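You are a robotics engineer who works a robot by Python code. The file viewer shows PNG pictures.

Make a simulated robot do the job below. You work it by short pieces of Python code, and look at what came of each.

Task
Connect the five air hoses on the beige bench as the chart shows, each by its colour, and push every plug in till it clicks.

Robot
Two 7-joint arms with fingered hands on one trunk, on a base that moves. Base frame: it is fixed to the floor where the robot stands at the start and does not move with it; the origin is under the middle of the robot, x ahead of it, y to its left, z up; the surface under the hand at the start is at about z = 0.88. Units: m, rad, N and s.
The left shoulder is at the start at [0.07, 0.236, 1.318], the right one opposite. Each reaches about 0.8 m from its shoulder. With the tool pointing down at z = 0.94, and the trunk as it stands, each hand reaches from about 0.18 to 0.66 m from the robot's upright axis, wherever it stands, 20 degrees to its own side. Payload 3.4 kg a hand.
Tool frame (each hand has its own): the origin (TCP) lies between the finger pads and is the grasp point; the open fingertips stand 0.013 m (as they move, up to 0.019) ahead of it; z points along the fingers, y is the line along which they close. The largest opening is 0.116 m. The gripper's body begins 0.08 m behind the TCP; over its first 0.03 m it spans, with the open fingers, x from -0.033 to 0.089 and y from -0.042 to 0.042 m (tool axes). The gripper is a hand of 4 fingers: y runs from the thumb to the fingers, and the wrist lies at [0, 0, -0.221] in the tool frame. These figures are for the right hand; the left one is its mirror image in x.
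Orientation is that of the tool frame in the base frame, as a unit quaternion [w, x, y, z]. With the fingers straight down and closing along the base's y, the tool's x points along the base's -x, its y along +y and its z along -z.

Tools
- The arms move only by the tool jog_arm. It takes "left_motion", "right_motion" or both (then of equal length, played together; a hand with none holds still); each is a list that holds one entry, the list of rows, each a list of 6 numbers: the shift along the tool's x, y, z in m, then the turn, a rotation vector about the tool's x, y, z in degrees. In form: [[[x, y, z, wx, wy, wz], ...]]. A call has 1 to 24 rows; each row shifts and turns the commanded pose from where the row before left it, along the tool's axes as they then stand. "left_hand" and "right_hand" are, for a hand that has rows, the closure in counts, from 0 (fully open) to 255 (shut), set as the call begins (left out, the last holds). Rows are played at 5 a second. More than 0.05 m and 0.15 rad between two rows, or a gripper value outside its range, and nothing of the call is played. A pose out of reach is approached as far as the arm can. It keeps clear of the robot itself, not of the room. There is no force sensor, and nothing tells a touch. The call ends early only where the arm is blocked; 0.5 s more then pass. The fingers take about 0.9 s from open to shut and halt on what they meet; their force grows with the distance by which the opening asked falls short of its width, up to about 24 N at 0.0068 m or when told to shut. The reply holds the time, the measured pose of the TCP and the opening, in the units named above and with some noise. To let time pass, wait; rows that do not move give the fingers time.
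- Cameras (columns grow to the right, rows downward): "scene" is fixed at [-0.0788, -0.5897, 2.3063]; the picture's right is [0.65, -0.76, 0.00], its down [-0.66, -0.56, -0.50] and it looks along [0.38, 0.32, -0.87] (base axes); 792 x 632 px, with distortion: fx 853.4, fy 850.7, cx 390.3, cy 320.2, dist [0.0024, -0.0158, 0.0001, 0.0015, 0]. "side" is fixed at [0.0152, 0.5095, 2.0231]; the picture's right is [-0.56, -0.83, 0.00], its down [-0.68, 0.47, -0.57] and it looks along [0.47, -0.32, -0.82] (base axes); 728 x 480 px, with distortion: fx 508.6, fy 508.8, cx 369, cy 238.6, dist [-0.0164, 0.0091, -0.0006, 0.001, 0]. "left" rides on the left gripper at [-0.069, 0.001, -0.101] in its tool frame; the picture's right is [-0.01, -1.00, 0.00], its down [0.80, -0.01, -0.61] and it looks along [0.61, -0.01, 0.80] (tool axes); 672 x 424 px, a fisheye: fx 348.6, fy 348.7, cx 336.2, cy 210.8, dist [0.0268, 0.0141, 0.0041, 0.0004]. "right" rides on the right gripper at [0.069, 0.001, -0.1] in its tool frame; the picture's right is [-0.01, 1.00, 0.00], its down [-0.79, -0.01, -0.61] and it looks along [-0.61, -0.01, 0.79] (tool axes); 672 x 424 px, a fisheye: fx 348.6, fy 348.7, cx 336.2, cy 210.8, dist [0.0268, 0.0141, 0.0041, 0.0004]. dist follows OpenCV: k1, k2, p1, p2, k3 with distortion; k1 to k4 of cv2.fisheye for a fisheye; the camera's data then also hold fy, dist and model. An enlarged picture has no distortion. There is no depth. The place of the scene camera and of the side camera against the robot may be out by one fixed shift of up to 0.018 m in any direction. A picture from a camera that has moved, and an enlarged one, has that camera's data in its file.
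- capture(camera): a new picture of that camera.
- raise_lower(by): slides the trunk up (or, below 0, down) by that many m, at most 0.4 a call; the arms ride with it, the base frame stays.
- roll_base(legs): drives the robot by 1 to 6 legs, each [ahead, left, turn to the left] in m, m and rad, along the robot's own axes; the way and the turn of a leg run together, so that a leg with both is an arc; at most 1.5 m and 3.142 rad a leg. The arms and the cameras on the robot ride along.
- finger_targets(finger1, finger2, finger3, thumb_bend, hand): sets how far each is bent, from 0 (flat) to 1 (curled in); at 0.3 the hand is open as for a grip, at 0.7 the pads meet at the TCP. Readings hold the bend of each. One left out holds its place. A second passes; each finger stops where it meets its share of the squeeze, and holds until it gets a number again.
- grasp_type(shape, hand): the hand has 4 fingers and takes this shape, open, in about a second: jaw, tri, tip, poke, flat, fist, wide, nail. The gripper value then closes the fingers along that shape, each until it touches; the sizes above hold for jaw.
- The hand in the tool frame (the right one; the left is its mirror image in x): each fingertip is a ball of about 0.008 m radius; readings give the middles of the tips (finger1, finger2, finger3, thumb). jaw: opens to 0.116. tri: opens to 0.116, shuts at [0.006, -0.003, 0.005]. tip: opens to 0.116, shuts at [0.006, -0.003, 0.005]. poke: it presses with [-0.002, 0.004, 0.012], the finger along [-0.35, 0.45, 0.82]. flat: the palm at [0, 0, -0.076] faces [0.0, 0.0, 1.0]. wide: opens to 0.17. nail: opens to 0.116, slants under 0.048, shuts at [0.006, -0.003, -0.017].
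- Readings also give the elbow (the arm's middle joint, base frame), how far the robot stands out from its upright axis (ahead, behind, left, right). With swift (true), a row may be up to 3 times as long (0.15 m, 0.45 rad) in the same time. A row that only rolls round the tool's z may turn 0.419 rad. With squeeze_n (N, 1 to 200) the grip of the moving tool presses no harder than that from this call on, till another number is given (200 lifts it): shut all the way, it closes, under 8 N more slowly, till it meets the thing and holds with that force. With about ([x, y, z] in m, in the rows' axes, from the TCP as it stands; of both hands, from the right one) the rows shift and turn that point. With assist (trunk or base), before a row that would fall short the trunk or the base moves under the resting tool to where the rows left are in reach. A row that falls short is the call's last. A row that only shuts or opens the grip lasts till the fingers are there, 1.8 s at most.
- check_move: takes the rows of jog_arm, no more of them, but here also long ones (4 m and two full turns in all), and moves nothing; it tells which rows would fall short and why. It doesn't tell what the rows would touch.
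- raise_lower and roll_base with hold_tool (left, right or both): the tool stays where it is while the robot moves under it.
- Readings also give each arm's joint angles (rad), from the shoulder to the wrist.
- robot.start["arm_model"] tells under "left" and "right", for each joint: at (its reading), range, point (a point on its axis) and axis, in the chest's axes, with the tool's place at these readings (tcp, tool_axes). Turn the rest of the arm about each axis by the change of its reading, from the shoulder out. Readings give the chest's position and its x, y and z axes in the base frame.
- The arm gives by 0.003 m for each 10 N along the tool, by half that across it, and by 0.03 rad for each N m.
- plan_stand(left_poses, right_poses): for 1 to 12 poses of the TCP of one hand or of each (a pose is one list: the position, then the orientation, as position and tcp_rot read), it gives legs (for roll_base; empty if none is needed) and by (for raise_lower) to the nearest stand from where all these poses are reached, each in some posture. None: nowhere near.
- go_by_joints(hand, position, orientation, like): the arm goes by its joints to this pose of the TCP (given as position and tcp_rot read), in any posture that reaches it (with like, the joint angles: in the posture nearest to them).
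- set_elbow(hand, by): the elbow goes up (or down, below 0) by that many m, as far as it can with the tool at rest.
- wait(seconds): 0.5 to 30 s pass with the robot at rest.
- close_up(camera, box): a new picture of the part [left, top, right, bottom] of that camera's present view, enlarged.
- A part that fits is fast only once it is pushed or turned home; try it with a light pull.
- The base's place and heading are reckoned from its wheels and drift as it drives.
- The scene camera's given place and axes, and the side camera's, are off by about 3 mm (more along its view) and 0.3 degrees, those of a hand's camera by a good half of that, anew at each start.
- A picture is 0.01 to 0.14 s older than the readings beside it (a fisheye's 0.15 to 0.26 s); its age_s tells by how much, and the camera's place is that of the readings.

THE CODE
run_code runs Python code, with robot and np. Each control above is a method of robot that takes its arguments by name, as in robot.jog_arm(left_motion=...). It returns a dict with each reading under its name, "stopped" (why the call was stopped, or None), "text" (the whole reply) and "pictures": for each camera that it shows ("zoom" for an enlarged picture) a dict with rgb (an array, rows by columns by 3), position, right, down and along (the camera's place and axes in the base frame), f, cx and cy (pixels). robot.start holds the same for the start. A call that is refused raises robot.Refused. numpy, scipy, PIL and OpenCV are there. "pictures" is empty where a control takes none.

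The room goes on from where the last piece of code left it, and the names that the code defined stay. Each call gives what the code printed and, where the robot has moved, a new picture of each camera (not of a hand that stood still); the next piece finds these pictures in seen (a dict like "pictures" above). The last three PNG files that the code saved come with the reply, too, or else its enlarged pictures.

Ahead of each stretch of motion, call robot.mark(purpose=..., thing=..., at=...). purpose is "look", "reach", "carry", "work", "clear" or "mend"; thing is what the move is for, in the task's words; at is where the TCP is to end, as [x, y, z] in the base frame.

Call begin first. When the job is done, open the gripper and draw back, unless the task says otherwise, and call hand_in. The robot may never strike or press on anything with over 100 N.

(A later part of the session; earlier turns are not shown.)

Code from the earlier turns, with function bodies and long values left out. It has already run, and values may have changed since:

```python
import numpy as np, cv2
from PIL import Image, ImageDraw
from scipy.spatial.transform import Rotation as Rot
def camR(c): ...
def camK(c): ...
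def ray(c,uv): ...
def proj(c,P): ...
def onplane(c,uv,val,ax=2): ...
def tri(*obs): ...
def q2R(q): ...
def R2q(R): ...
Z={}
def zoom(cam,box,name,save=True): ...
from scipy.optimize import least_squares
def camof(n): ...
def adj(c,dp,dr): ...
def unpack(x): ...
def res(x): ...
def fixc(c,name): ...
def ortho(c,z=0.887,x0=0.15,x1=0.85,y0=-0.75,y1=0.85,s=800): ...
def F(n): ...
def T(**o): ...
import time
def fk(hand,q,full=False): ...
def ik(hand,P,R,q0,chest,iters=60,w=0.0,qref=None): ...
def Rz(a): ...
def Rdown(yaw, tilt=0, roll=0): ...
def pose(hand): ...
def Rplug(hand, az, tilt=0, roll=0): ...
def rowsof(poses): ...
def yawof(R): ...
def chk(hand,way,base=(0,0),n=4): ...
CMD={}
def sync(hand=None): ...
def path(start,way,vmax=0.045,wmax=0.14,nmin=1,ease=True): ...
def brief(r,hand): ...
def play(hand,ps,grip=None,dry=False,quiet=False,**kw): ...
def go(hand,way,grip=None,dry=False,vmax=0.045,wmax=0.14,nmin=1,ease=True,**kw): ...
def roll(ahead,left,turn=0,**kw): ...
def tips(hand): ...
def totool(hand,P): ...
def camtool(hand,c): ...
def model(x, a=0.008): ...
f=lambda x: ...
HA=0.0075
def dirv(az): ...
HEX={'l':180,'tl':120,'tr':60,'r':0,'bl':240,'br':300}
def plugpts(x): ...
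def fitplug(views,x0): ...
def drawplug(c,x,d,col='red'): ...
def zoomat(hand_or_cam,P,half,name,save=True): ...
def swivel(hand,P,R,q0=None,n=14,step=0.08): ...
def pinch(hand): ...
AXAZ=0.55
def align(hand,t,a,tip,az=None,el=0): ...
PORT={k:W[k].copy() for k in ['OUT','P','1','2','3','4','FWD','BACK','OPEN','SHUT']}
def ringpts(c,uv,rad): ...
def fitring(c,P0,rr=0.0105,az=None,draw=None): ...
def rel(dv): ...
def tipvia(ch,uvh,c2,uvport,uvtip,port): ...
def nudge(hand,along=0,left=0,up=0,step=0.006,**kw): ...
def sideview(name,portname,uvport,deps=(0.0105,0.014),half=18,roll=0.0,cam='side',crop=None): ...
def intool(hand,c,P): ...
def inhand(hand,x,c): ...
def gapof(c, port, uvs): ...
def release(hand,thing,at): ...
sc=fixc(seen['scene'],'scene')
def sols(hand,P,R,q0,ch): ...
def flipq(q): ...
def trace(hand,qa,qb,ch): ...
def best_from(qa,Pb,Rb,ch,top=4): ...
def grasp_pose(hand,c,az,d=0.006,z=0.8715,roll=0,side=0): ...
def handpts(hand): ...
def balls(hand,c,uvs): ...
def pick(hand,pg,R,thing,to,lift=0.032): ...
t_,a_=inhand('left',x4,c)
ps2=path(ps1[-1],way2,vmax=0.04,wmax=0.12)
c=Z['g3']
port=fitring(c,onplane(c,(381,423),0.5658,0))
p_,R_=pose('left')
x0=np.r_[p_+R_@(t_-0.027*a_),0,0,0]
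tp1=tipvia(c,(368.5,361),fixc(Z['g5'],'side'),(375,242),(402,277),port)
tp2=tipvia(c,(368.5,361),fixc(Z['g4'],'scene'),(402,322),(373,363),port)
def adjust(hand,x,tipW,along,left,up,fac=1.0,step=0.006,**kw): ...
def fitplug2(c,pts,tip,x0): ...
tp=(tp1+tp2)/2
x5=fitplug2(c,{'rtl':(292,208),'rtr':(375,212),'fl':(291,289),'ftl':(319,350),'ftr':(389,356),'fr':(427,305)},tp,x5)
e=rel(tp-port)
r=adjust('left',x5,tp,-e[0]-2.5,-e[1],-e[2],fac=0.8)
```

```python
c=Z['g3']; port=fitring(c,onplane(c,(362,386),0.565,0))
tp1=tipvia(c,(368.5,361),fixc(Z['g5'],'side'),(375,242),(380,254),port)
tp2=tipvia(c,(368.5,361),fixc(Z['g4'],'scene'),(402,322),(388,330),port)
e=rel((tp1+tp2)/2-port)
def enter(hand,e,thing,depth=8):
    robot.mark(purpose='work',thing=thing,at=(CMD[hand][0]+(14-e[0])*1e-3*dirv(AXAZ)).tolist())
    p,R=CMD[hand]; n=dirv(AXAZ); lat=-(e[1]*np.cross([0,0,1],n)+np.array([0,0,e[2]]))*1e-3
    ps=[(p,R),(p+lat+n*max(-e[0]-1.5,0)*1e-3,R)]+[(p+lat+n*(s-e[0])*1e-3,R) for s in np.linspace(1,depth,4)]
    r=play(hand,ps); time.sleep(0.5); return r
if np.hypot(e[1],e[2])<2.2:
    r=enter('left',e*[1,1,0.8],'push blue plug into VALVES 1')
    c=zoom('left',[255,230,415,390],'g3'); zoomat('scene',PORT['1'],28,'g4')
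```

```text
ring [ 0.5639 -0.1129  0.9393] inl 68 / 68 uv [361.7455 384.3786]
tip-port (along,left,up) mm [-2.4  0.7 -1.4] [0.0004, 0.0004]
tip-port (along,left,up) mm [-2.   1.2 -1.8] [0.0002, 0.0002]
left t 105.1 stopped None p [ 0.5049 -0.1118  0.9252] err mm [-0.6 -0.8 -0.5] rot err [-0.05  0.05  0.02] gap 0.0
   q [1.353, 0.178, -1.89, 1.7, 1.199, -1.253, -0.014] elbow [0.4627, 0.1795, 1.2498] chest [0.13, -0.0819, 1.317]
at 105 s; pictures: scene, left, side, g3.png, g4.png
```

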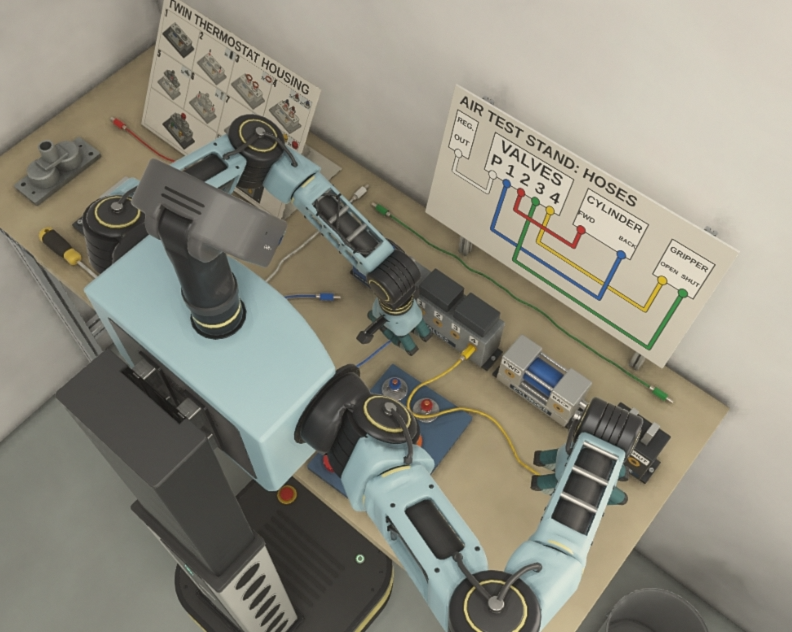

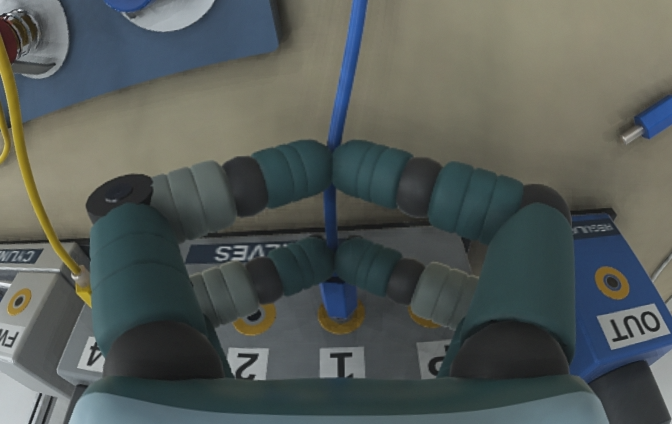

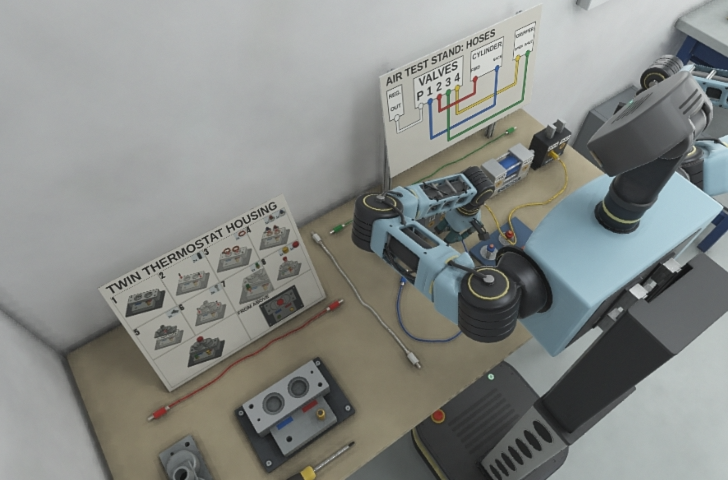

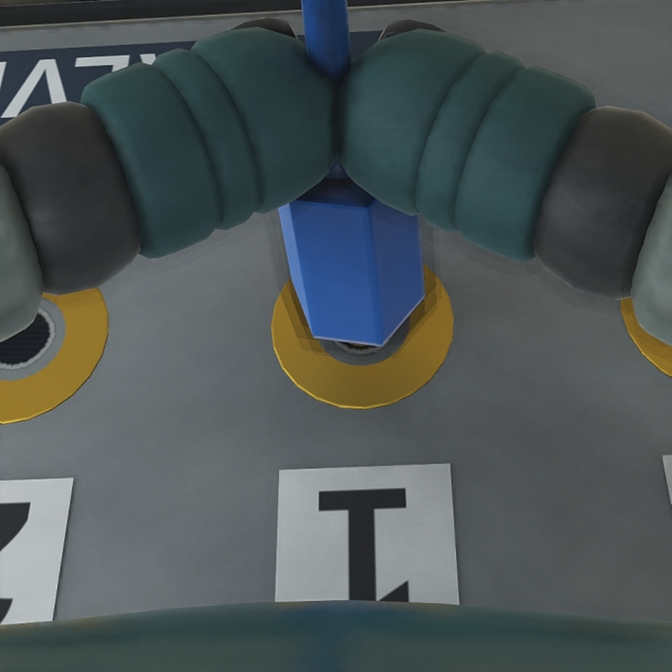

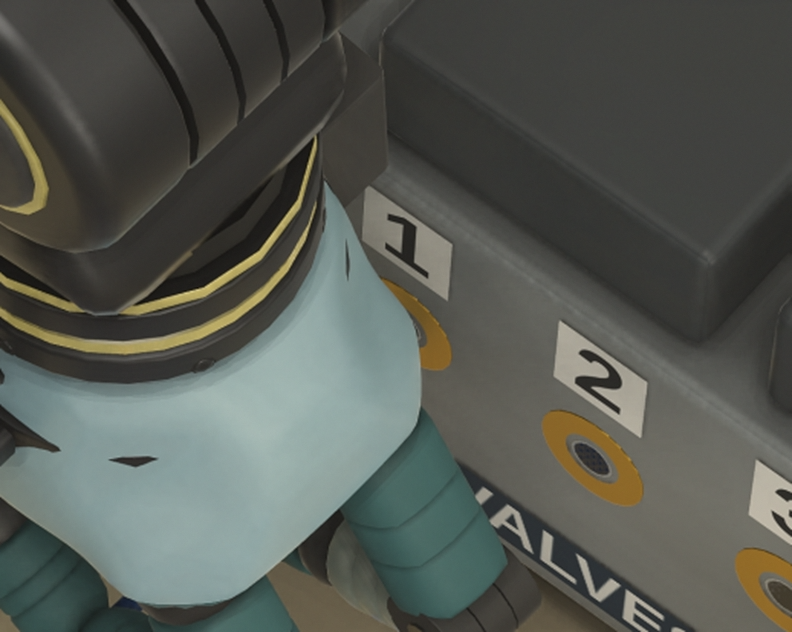

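```python
r=nudge('left',13.5,0,-0.8,step=0.0023,grip=255,squeeze_n=10); time.sleep(0.3)
c=zoom('left',[255,230,415,390],'g3')
```

```text
left t 106.7 stopped None p [ 0.5141 -0.1112  0.9251] err mm [-4.9 -0.4  0.2] rot err [ 0.07  0.04 -0.09] gap 0.0
   q [1.351, 0.176, -1.883, 1.663, 1.211, -1.248, -0.049] elbow [0.4657, 0.1778, 1.2465] chest [0.1276, -0.0823, 1.3155]
   tips [[-0.018, 0.0083, -0.0162], [0.0193, 0.0065, -0.0177], [0.0189, -0.007, -0.0172], [-0.019, -0.005, -0.0162]]
at 107 s; pictures: scene, left, side, g3.png
```

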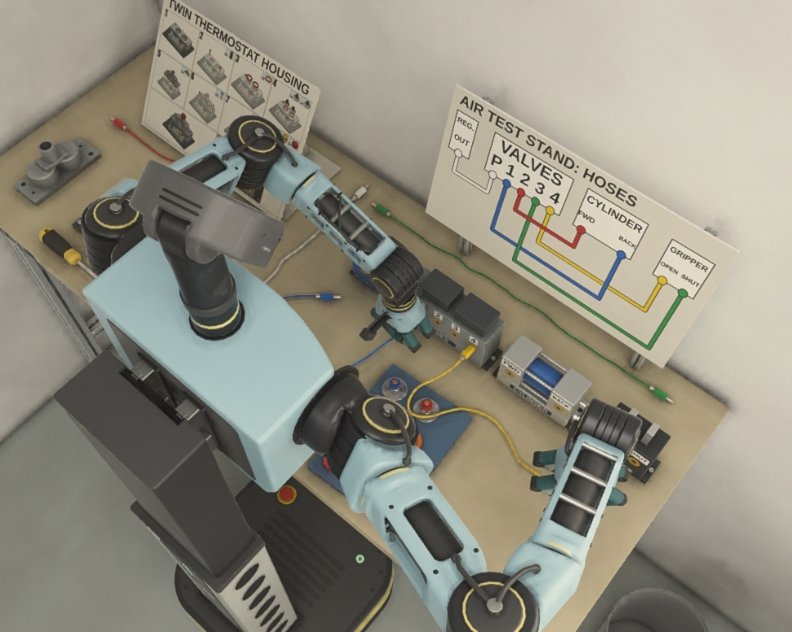

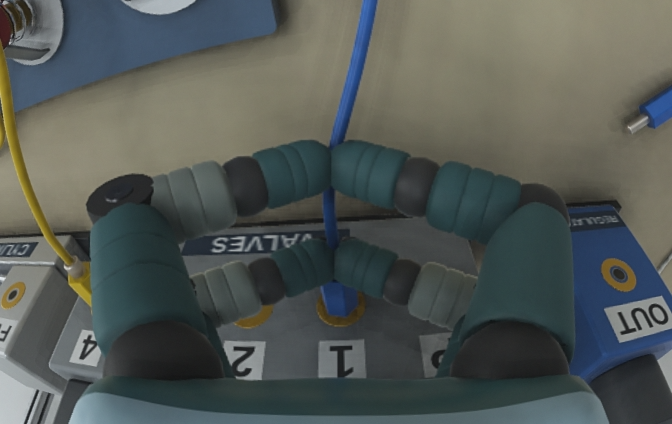

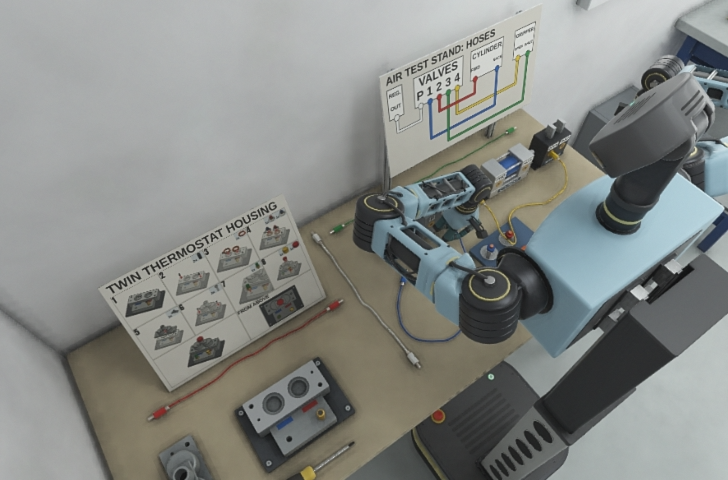

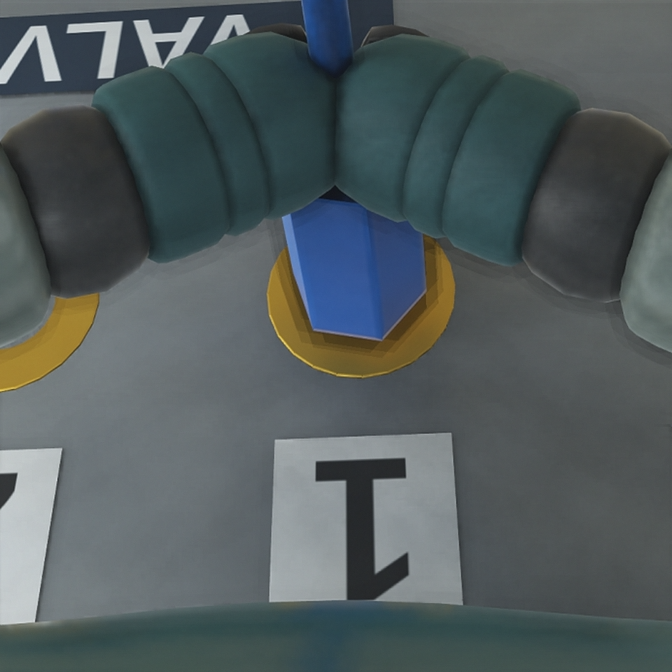

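```python
def ringpts(c,uv,rad):
    im=cv2.GaussianBlur(c['rgb'].astype(np.float32),(0,0),1.0); g=im[...,0]-im[...,2]; out=[]
    for a in np.radians(np.arange(0,360,3)):
        t=np.arange(0.6*rad,1.5*rad,0.25); u=uv[0]+t*np.cos(a); v=uv[1]+t*np.sin(a)
        s=cv2.remap(g,u.astype(np.float32)[None],v.astype(np.float32)[None],cv2.INTER_LINEAR)[0]
        k=np.where((s[:-1]>40)&(s[1:]<=40))[0]
        if len(k)==0: continue
        i=k[-1]; a0,a1=max(i-14,0),min(i+14,len(s)-1); d=-np.gradient(s); j=a0+d[a0:a1].argmax()
        if s[a0]>50 and s[a1]<25: out.append((u[j],v[j]))
    return np.array(out)
c=Z['g3']; im=Image.fromarray(c['rgb']); d=ImageDraw.Draw(im)
port=fitring(c,onplane(c,(361,293),0.564,0),draw=d)
x6=fitplug([(c,{'rtr':(371,203),'fl':(291,266),'ftl':(313,330),'ftr':(382,341),'fr':(427,290)})],x5+[0.02,0.001,0.003,0,0,0.05]); drawplug(c,x6,d); im.save('a.png')
def gapof(c,port,uvs,roll=0):
    out=[]
    for k,uv in uvs.items():
        a=np.radians(HEX[k])+roll; off=HA*(np.cos(a)*np.cross([0,0,1],dirv(AXAZ))+np.sin(a)*np.array([0,0,1]))
        g=np.linspace(-0.004,0.014,181); e=np.linalg.norm(proj(c,port+off-np.outer(g,dirv(AXAZ)))-uv,axis=1); out.append(round(float(g[e.argmin()]*1e3),1))
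    return out
print(rel(plugpts(x6)['tip']-port), gapof(c,port,{'l':(291,266),'tl':(313,330),'tr':(382,341),'r':(427,290)},x6[5]))
```

```text
ring [ 0.5644 -0.1131  0.9401] inl 81 / 81 uv [360.0861 289.5369]
plug [ 0.5455 -0.1128  0.9431] ypr [-0.2888  3.0838 12.4087] res 1.8
[8.1 0.  1.6] [2.9, 1.4, 1.3, 1.9]
at 107 s; pictures: a.png
```

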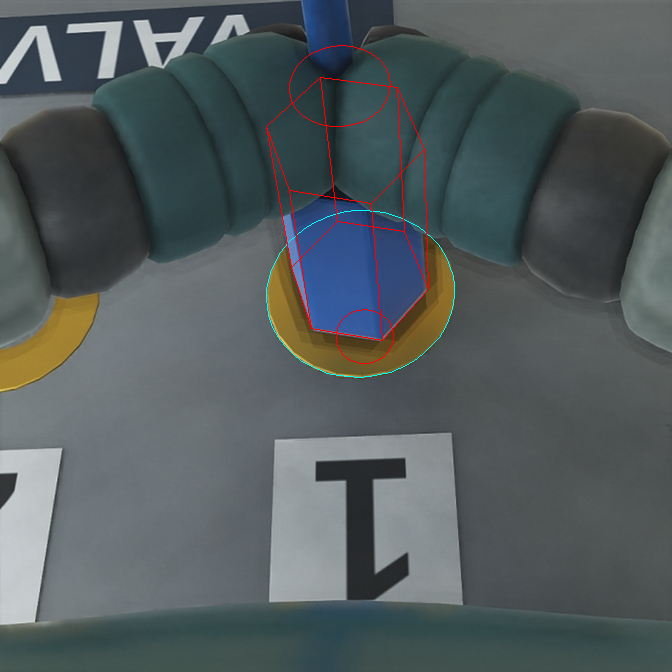

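```python
r=nudge('left',3,0,-1.0,step=0.0015); time.sleep(0.3)
c=zoom('left',[255,230,415,390],'g3')
```

```text
left t 107.3 stopped None p [ 0.5143 -0.1111  0.925 ] err mm [-7.7 -0.3  1.1] rot err [ 0.06 -0.19 -0.09] gap 0.0
   q [1.349, 0.175, -1.883, 1.658, 1.211, -1.244, -0.054] elbow [0.4627, 0.1744, 1.2522] chest [0.1265, -0.0826, 1.3158]
   tips [[-0.018, 0.0083, -0.0162], [0.0193, 0.0065, -0.0177], [0.0189, -0.007, -0.0172], [-0.019, -0.005, -0.0162]]
at 107 s; pictures: scene, side, g3.png
```

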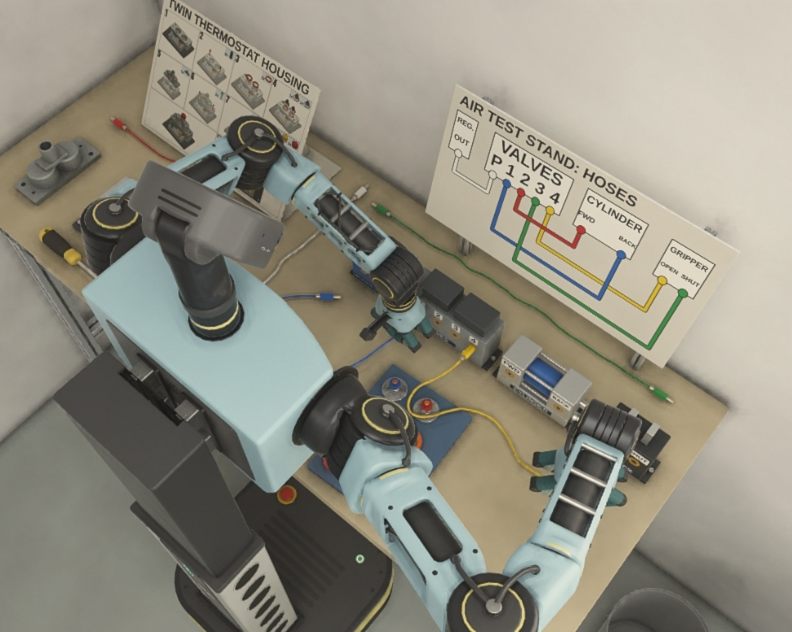

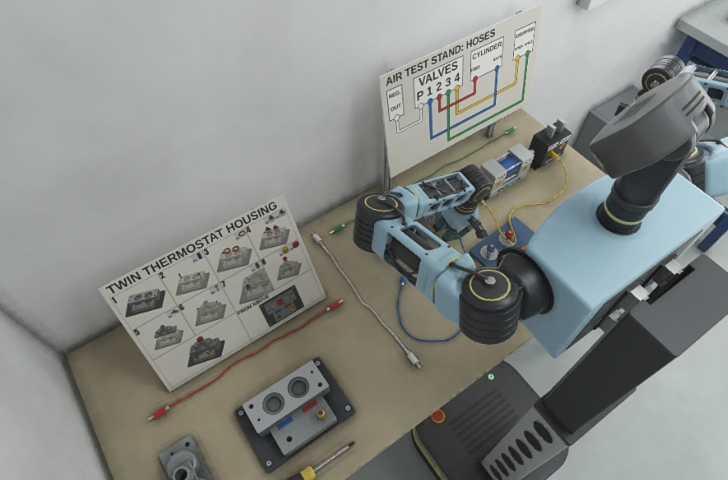

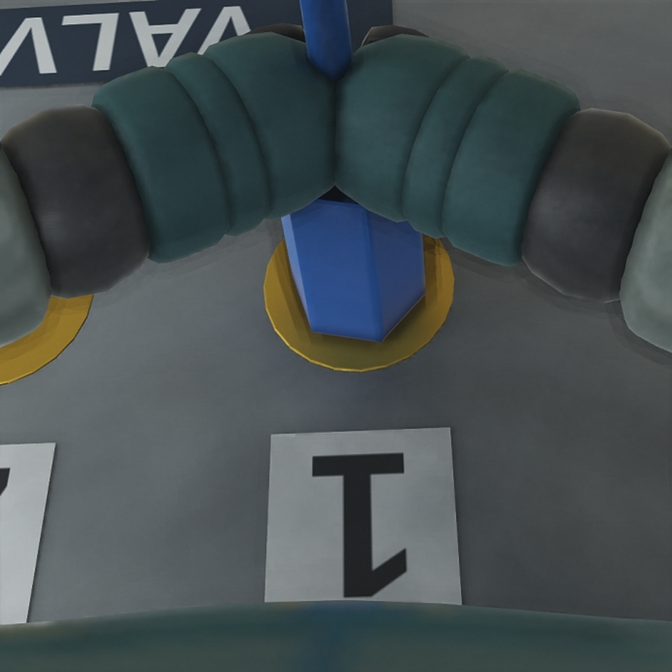

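```python
c=Z['g3']; port=fitring(c,onplane(c,(359,285),0.564,0)); print(gapof(c,port,{'tl':(311,332),'tr':(382,343),'r':(426,291)},x6[5]))
r=nudge('left',-12,0,0,step=0.004); time.sleep(0.2)
c=zoom('left',[255,230,415,390],'g3'); zoom('scene',[270,255,370,345],'g4')
```

```text
ring [ 0.5626 -0.1132  0.9405] inl 70 / 70 uv [357.8653 282.8812]
[-0.3, -0.4, 0.4]
left t 108.6 stopped None p [ 0.5105 -0.111   0.9256] err mm [ 0.5 -0.1  1.7] rot err [0.06 0.04 0.03] gap 0.0
   q [1.346, 0.18, -1.885, 1.684, 1.199, -1.253, -0.03] elbow [0.4613, 0.1775, 1.2466] chest [0.132, -0.0826, 1.3159]
   tips [[-0.018, 0.0083, -0.0162], [0.0189, 0.006, -0.0169], [0.0189, -0.007, -0.0172], [-0.019, -0.005, -0.0162]]
at 109 s; pictures: scene, right, side, g3.png, g4.png
```

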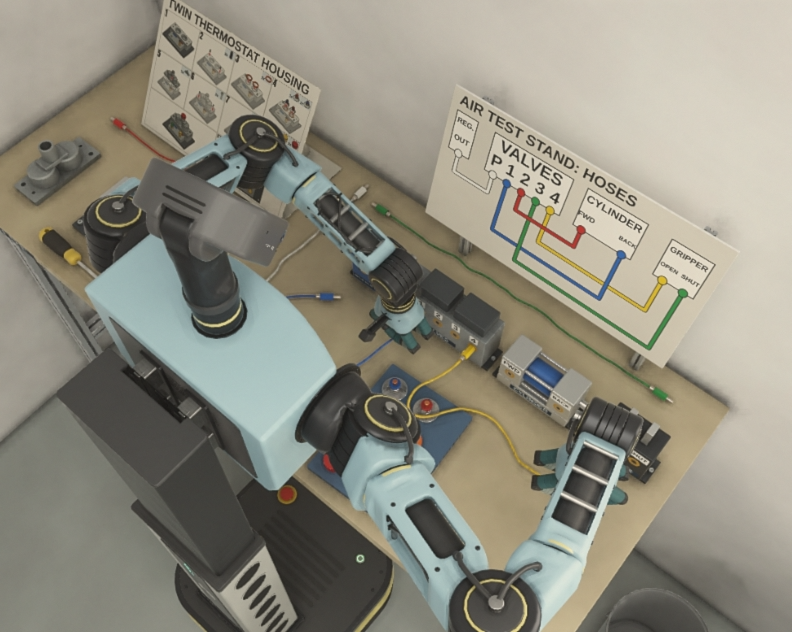

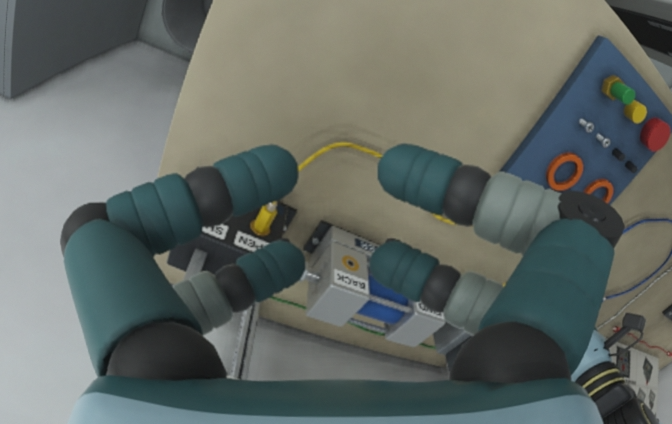

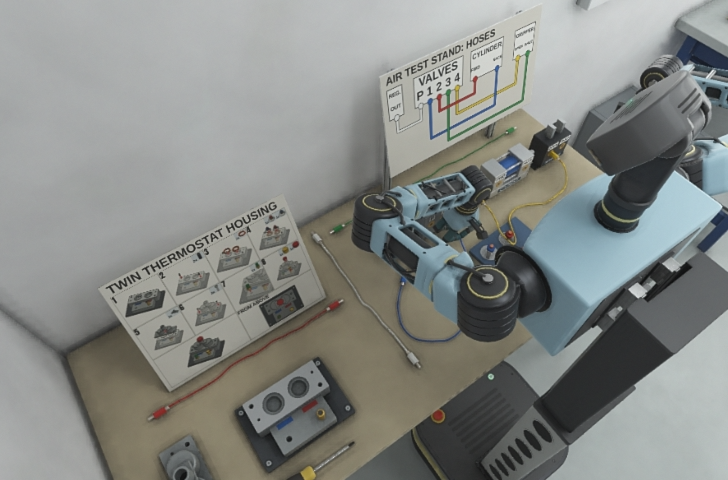

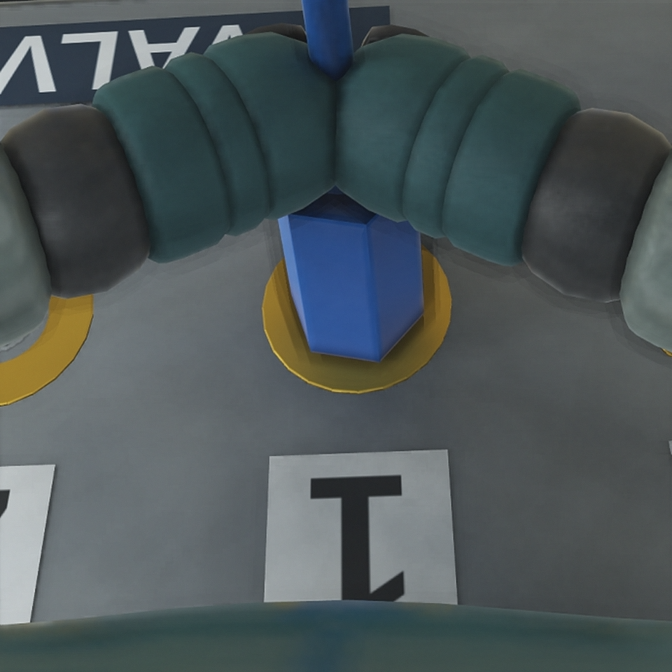

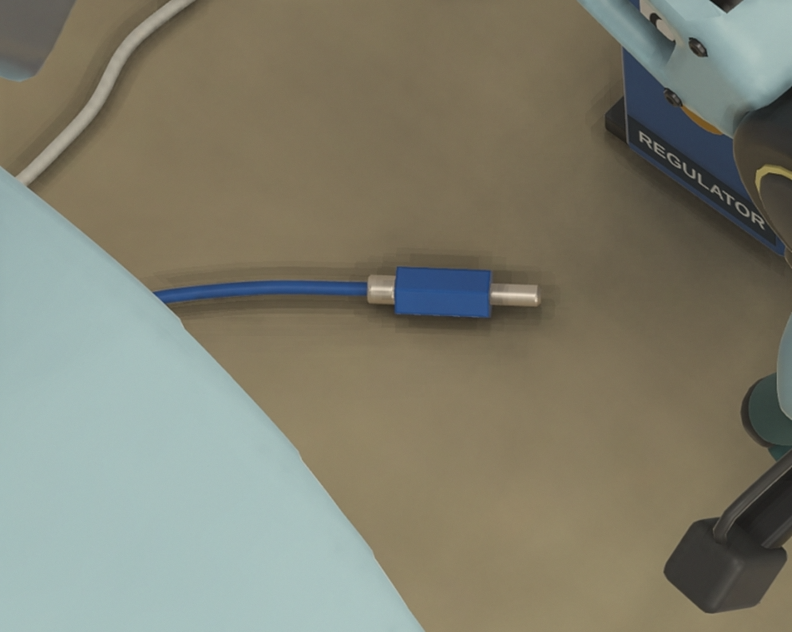

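```python
def locate(c,tip,col,hose=None):
    a=onplane(c,tip,0.886); b=onplane(c,col,0.886); d=(a-b)/np.linalg.norm(a-b); cen=(a-0.027*d+b+0.0205*d)/2
    print('centre',cen,'az',np.degrees(np.arctan2(d[1],d[0])).round(1),'len',np.linalg.norm(a-b).round(4)); return cen,np.degrees(np.arctan2(d[1],d[0]))
cc=fixc(Z['g4'],'scene'); cen,az=locate(cc,(541,296),(367,289))
pb,Rb=grasp_pose('left',cen,az+3,d=0.006)
p,R=CMD['left']; way=[(p+[-0.002,0,0.03],R),([0.485,-0.04,0.99],Rplug('left',-18)),(pb+[0,-0.005,0.075],Rb),(pb+[0,0,0.034],Rb)]
if 'every' in go('left',way,dry=True):
    release('left','blue plug in VALVES 1',way[0][0])
    robot.mark(purpose='reach',thing='blue hose, other plug',at=pb.tolist())
    r=go('left',way,vmax=0.04); time.sleep(0.7); zoom('left',[255,150,415,310],'g2'); zoomat('scene',PORT['1'],28,'g4')
```

```text
centre [0.4961 0.0638 0.886 ] az -52.2 len 0.0485
9 rows: every row is in reach
gap 0.0215
left t 112.0 stopped None p [0.4724 0.0927 0.9056] err mm [1.1 0.1 0.1] rot err [ 0.    0.   -0.15] gap 0.0215
   q [1.429, 0.873, -2.073, 2.112, 1.143, -1.112, -1.07] elbow [0.3892, 0.3488, 1.2732] chest [0.131, -0.082, 1.3135]
at 112 s; pictures: scene, left, side, g2.png, g4.png
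```

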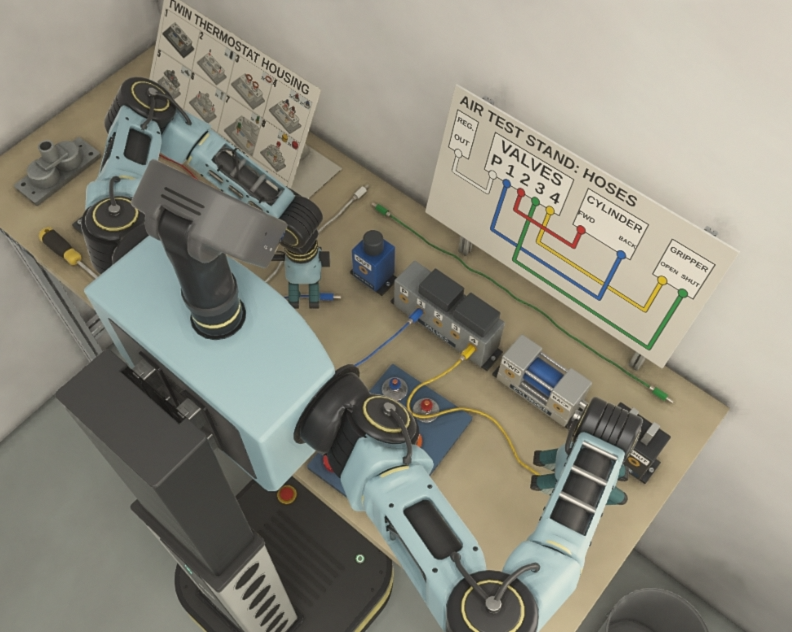

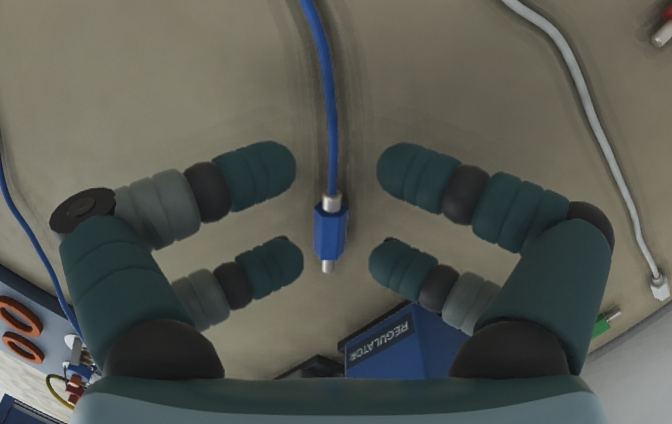

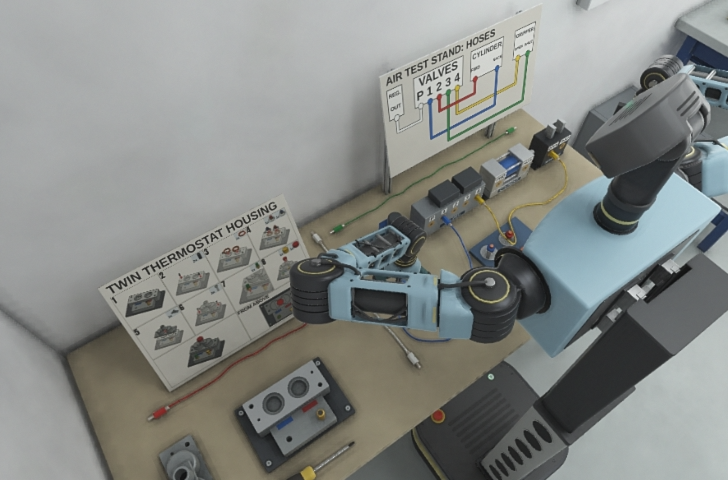

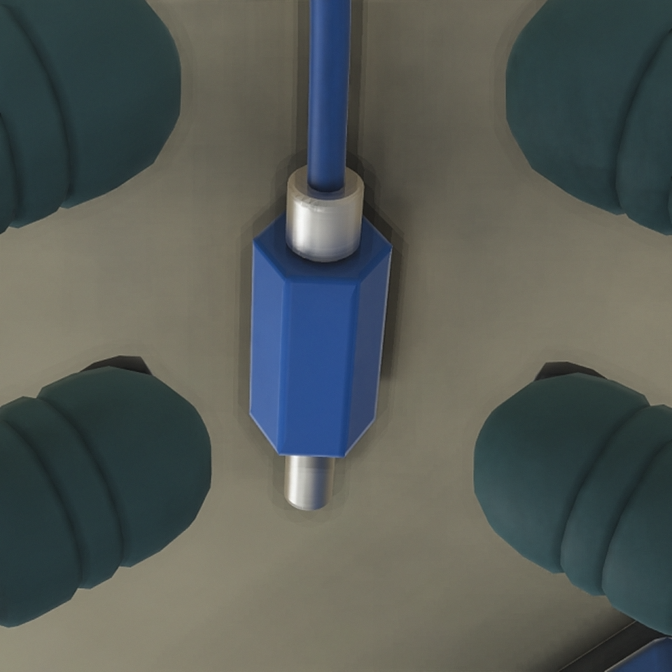

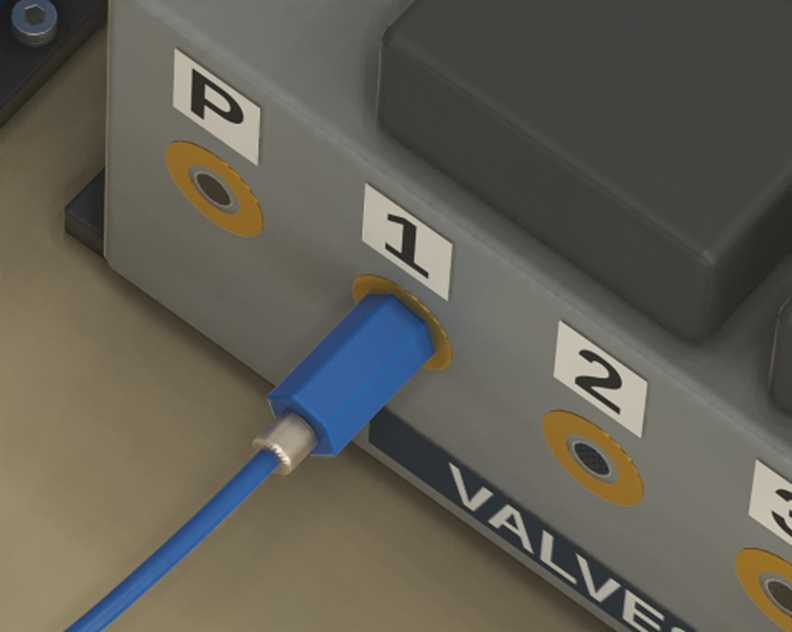

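```python
def center(hand,c,pts,d=0.006,side=0.0,pre=0.001):
    p_,R_=pose(hand); s=-1 if hand=='right' else 1; az=np.arctan2(s*R_[1,0],s*R_[0,0])
    xg=fitplug([(c,pts)],np.r_[p_+R_@[s*0.038,0,0.02],az,0,0]); q=intool(hand,c,xg[:3]); q2=intool(hand,c,onplane(c,proj(c,xg[:3]),0.886)); print('size',q,'plane',q2)
    q=(q+q2)/2; ax=(plugpts(xg)['tip']-xg[:3])@R_/0.027; g=q-ax*(0.013+d)
    dv=np.array([g[0]-s*0.019,g[1]-0.0004+side,q[2]+0.0135+pre]); print('shift',dv); p,R=CMD[hand]; return p+R@dv,R
pg,R=center('left',Z['g2'],{'rl':(252,241),'rr':(392,247),'rtl':(286,278),'rtr':(357,281),'fl':(250,415),'ftl':(278,455),'ftr':(345,457),'fr':(374,418)}); print(pg)
if 0.868<pg[2]<0.874: c=pick('left',pg,R,'blue hose, other plug to CYLINDER BACK',[0.49,-0.421,0.926])
```

```text
plug [0.4931 0.063  0.8851] ypr [-51.877    0.0013  -0.3438] res 1.2
size [0.0353 0.0026 0.021 ] plane [0.0345 0.0026 0.0201]
shift [-0.0031  0.0014  0.0351]
[0.4682 0.0941 0.8704]
left t 113.0 stopped None p [0.468  0.0939 0.8727] err mm [-0.2 -0.2  2.3] rot err [ 0.1   0.21 -0.15] gap 0.0215
   q [1.351, 0.833, -2.094, 2.035, 1.079, -1.052, -1.058] elbow [0.3893, 0.34, 1.2572] chest [0.1311, -0.0821, 1.3136]
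shut [[-0.0183, 0.0097, -0.0168], [0.0179, 0.0084, -0.017], [0.0187, -0.0083, -0.0174], [-0.0191, -0.0077, -0.0165]]
left t 115.3 stopped None p [0.4684 0.0949 0.9022] err mm [ 0.2  0.8 -0.2] rot err [0.05 0.1  0.05] gap 0.0001
   q [1.421, 0.876, -2.084, 2.112, 1.126, -1.101, -1.061] elbow [0.3876, 0.3498, 1.2744] chest [0.1298, -0.0824, 1.3156]
[[-0.0183, 0.0097, -0.0168], [0.0186, 0.0068, -0.016], [0.0195, -0.0085, -0.016], [-0.0189, -0.0068, -0.0175]]
at 115 s; pictures: scene, left, side, g3.png
```

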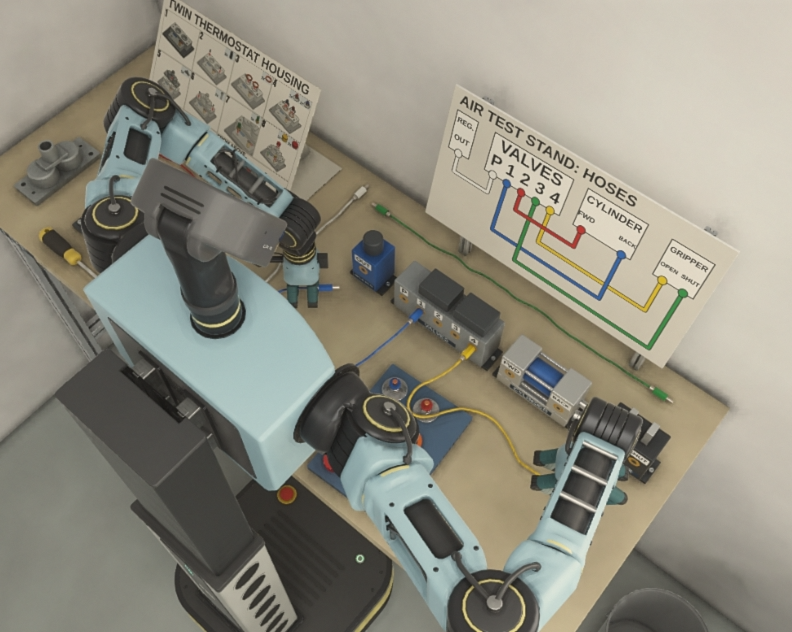

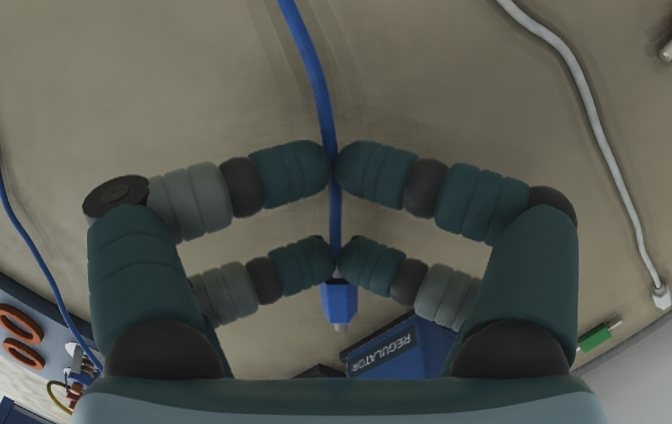

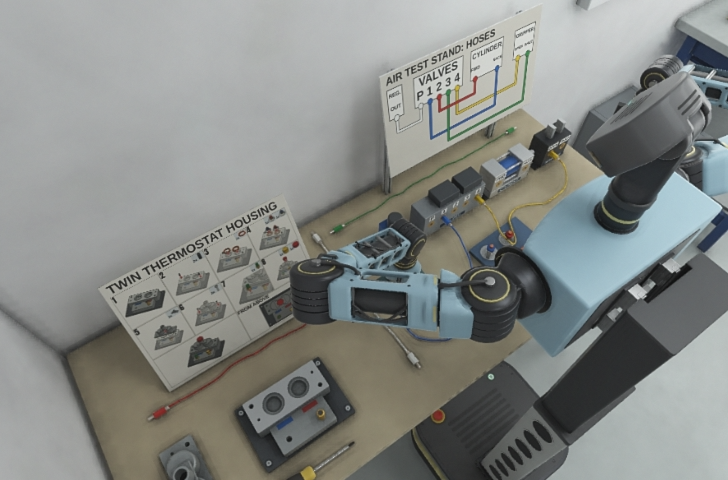

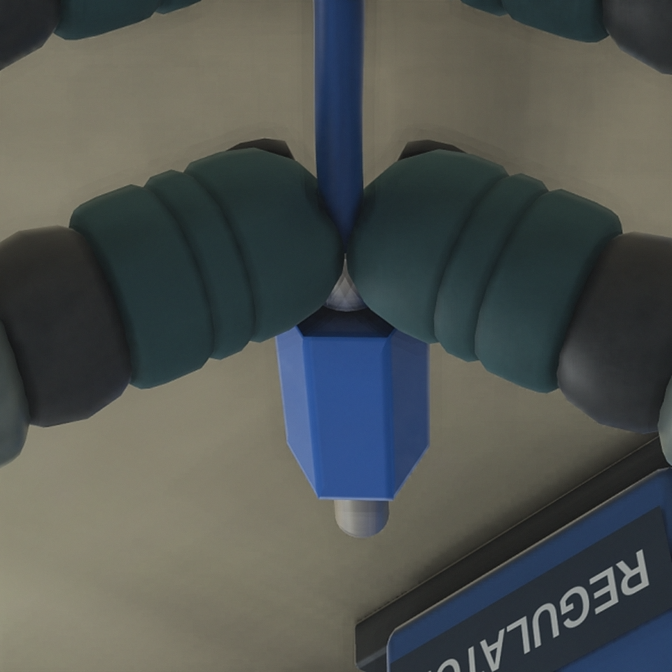

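```python
c=Z['g3']
x4=fitplug([(c,{'rtl':(302,335),'rtr':(388,337),'fl':(287,440),'ftl':(319,498),'ftr':(392,500),'fr':(429,445)})],np.r_[0.49,0.065,0.915,-0.9,0,0])
t_,a_=inhand('left',x4,c); print(t_,a_)
pp,RR=align('left',t_,a_,PORT['BACK']-0.016*dirv(AXAZ))
up=[([0.46,0.085,1.0],Rplug('left',-42)),([0.45,0.05,1.13],Rplug('left',-20))]
ps1=path(CMD['left'],up,vmax=0.04)
for b in [(0.04,-0.15),(0.04,-0.18),(0.04,-0.21),(0.02,-0.21),(0.0,-0.21)]:
    B=np.array([b[0],b[1],0])
    ps2=path(ps1[-1],[(np.array([0.47,-0.36,1.13])-B,Rplug('left',-3)),(pp+[-0.003,0,0.06]-B,RR),(pp-B,RR),(pp+[0.038,0,0]-B,RR)])
    print(b,end=' '); play('left',ps1+ps2[1:],dry=True)
zoom('scene',[0,220,140,380],'g1'); zoom('side',[150,380,460,480],'g2')
print([onplane(sc,uv,0.8795) for uv in [(0,232),(60,282),(0,152)]])
print(onplane(sc,(100,352),0.0),onplane(sc,(88,362),0.0))
```

```text
plug [0.4945 0.0667 0.9166] ypr [-46.3402   2.5514   3.5156] res 1.1
[ 0.0642 -0.0026 -0.0128] [ 0.9979 -0.0496  0.0427]
(0.04, -0.15) 20 rows: left hand would fall short: row 19, 20 (row 19: the arm would meet the robot's body; short by 0.02 m and 0.0 rad; the last pose is in reach with the trunk moved by -0.05 m; with assist the robot looks for a place from which the rows are in reach)
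(0.04, -0.18) 20 rows: every row is in reach
(0.04, -0.21) 19 rows: every row is in reach
(0.02, -0.21) 19 rows: every row is in reach
(0.0, -0.21) 19 rows: every row is in reach
[array([0.1791, 0.681 , 0.8795]), array([0.1816, 0.491 , 0.8795]), array([0.3101, 0.856 , 0.8795])]
[0.2632 0.8607 0.    ] [0.2172 0.8619 0.    ]
at 115 s; pictures: scene, side, g1.png, g2.png
```

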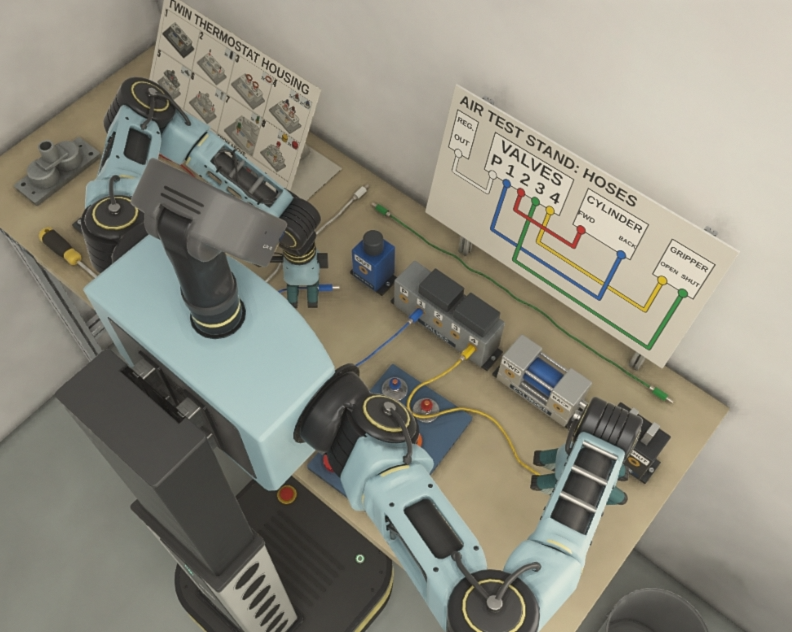

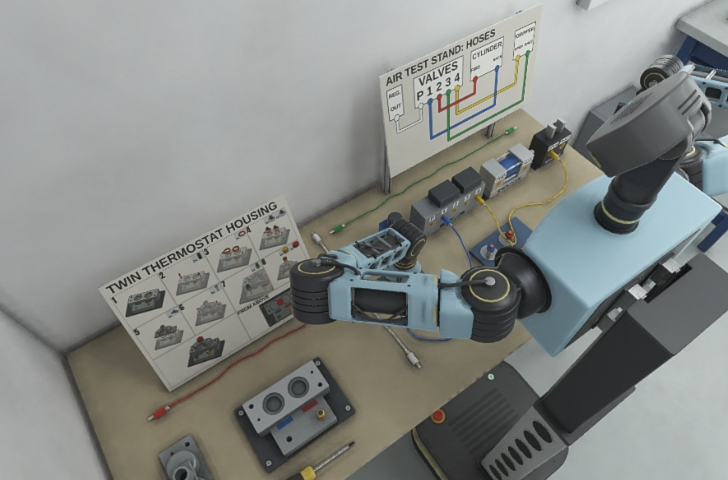

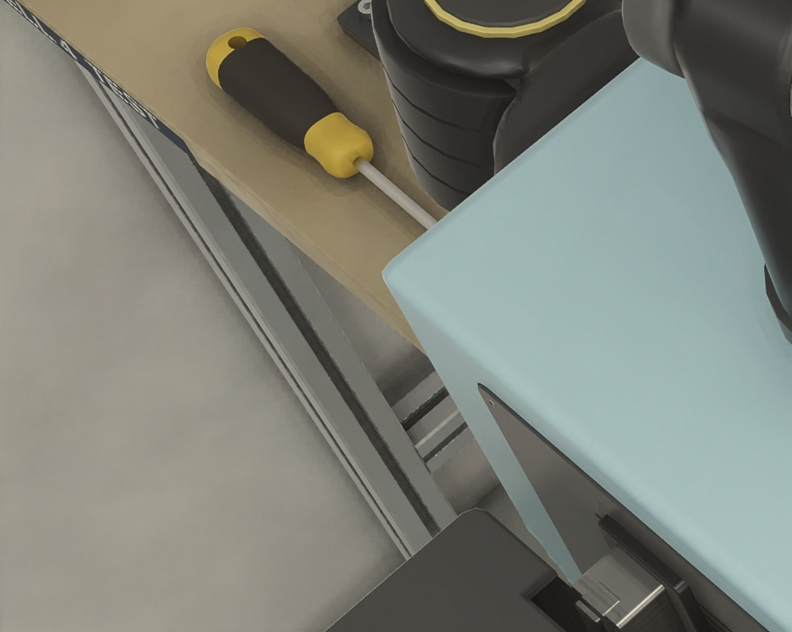

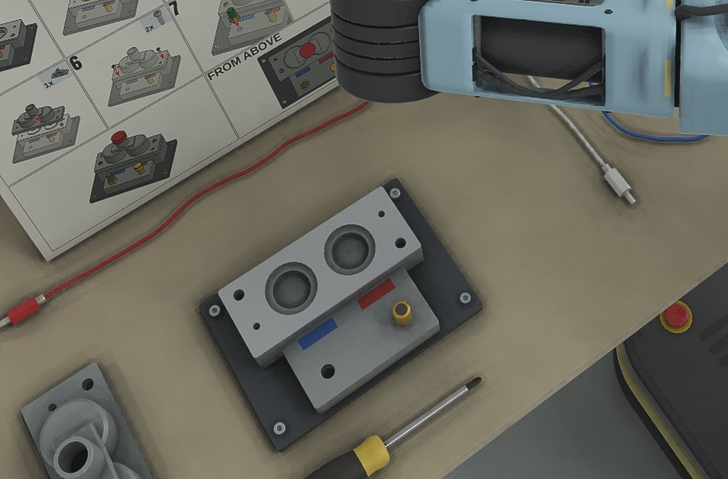

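```python
r=play('left',ps1)
r=roll(0.04,-0.185)
if not r['stopped']:
    way=[(np.array([0.47,-0.36,1.13]),Rplug('left',-3)),(pp+[-0.003,0,0.06],RR),(pp,RR)]
    if 'every' in go('left',way,dry=True):
        r=go('left',way,vmax=0.035)
        time.sleep(0.7); zoom('left',[255,230,415,390],'g3'); zoomat('scene',PORT['BACK'],28,'g4'); zoomat('side',PORT['BACK'],18,'g5')
```

```text
left t 117.4 stopped None p [0.4502 0.0503 1.131 ] err mm [0.2 0.3 1. ] rot err [ 0.13  0.09 -0.04] gap 0.0001
   q [1.833, 0.885, -1.688, 2.367, 1.747, -1.513, -0.457] elbow [0.3873, 0.3509, 1.3661] chest [0.13, -0.0821, 1.3171]
base [0.1735, -0.2658, -0.001] stopped None L [0.4914, -0.1347, 1.1303] R [0.4401, -0.7128, 1.0997]
12 rows: every row is in reach
left t 128.4 stopped None p [ 0.488  -0.4239  0.9238] err mm [-1.  -2.5  0.9] rot err [-0.24  0.16 -0.12] gap 0.0001
   q [1.363, -0.302, -1.962, 1.332, 1.398, -1.208, 0.101] elbow [0.4837, -0.1373, 1.2572] chest [0.172, -0.2685, 1.3192]
at 130 s; pictures: scene, right, left, side, g3.png, g4.png, g5.png
```

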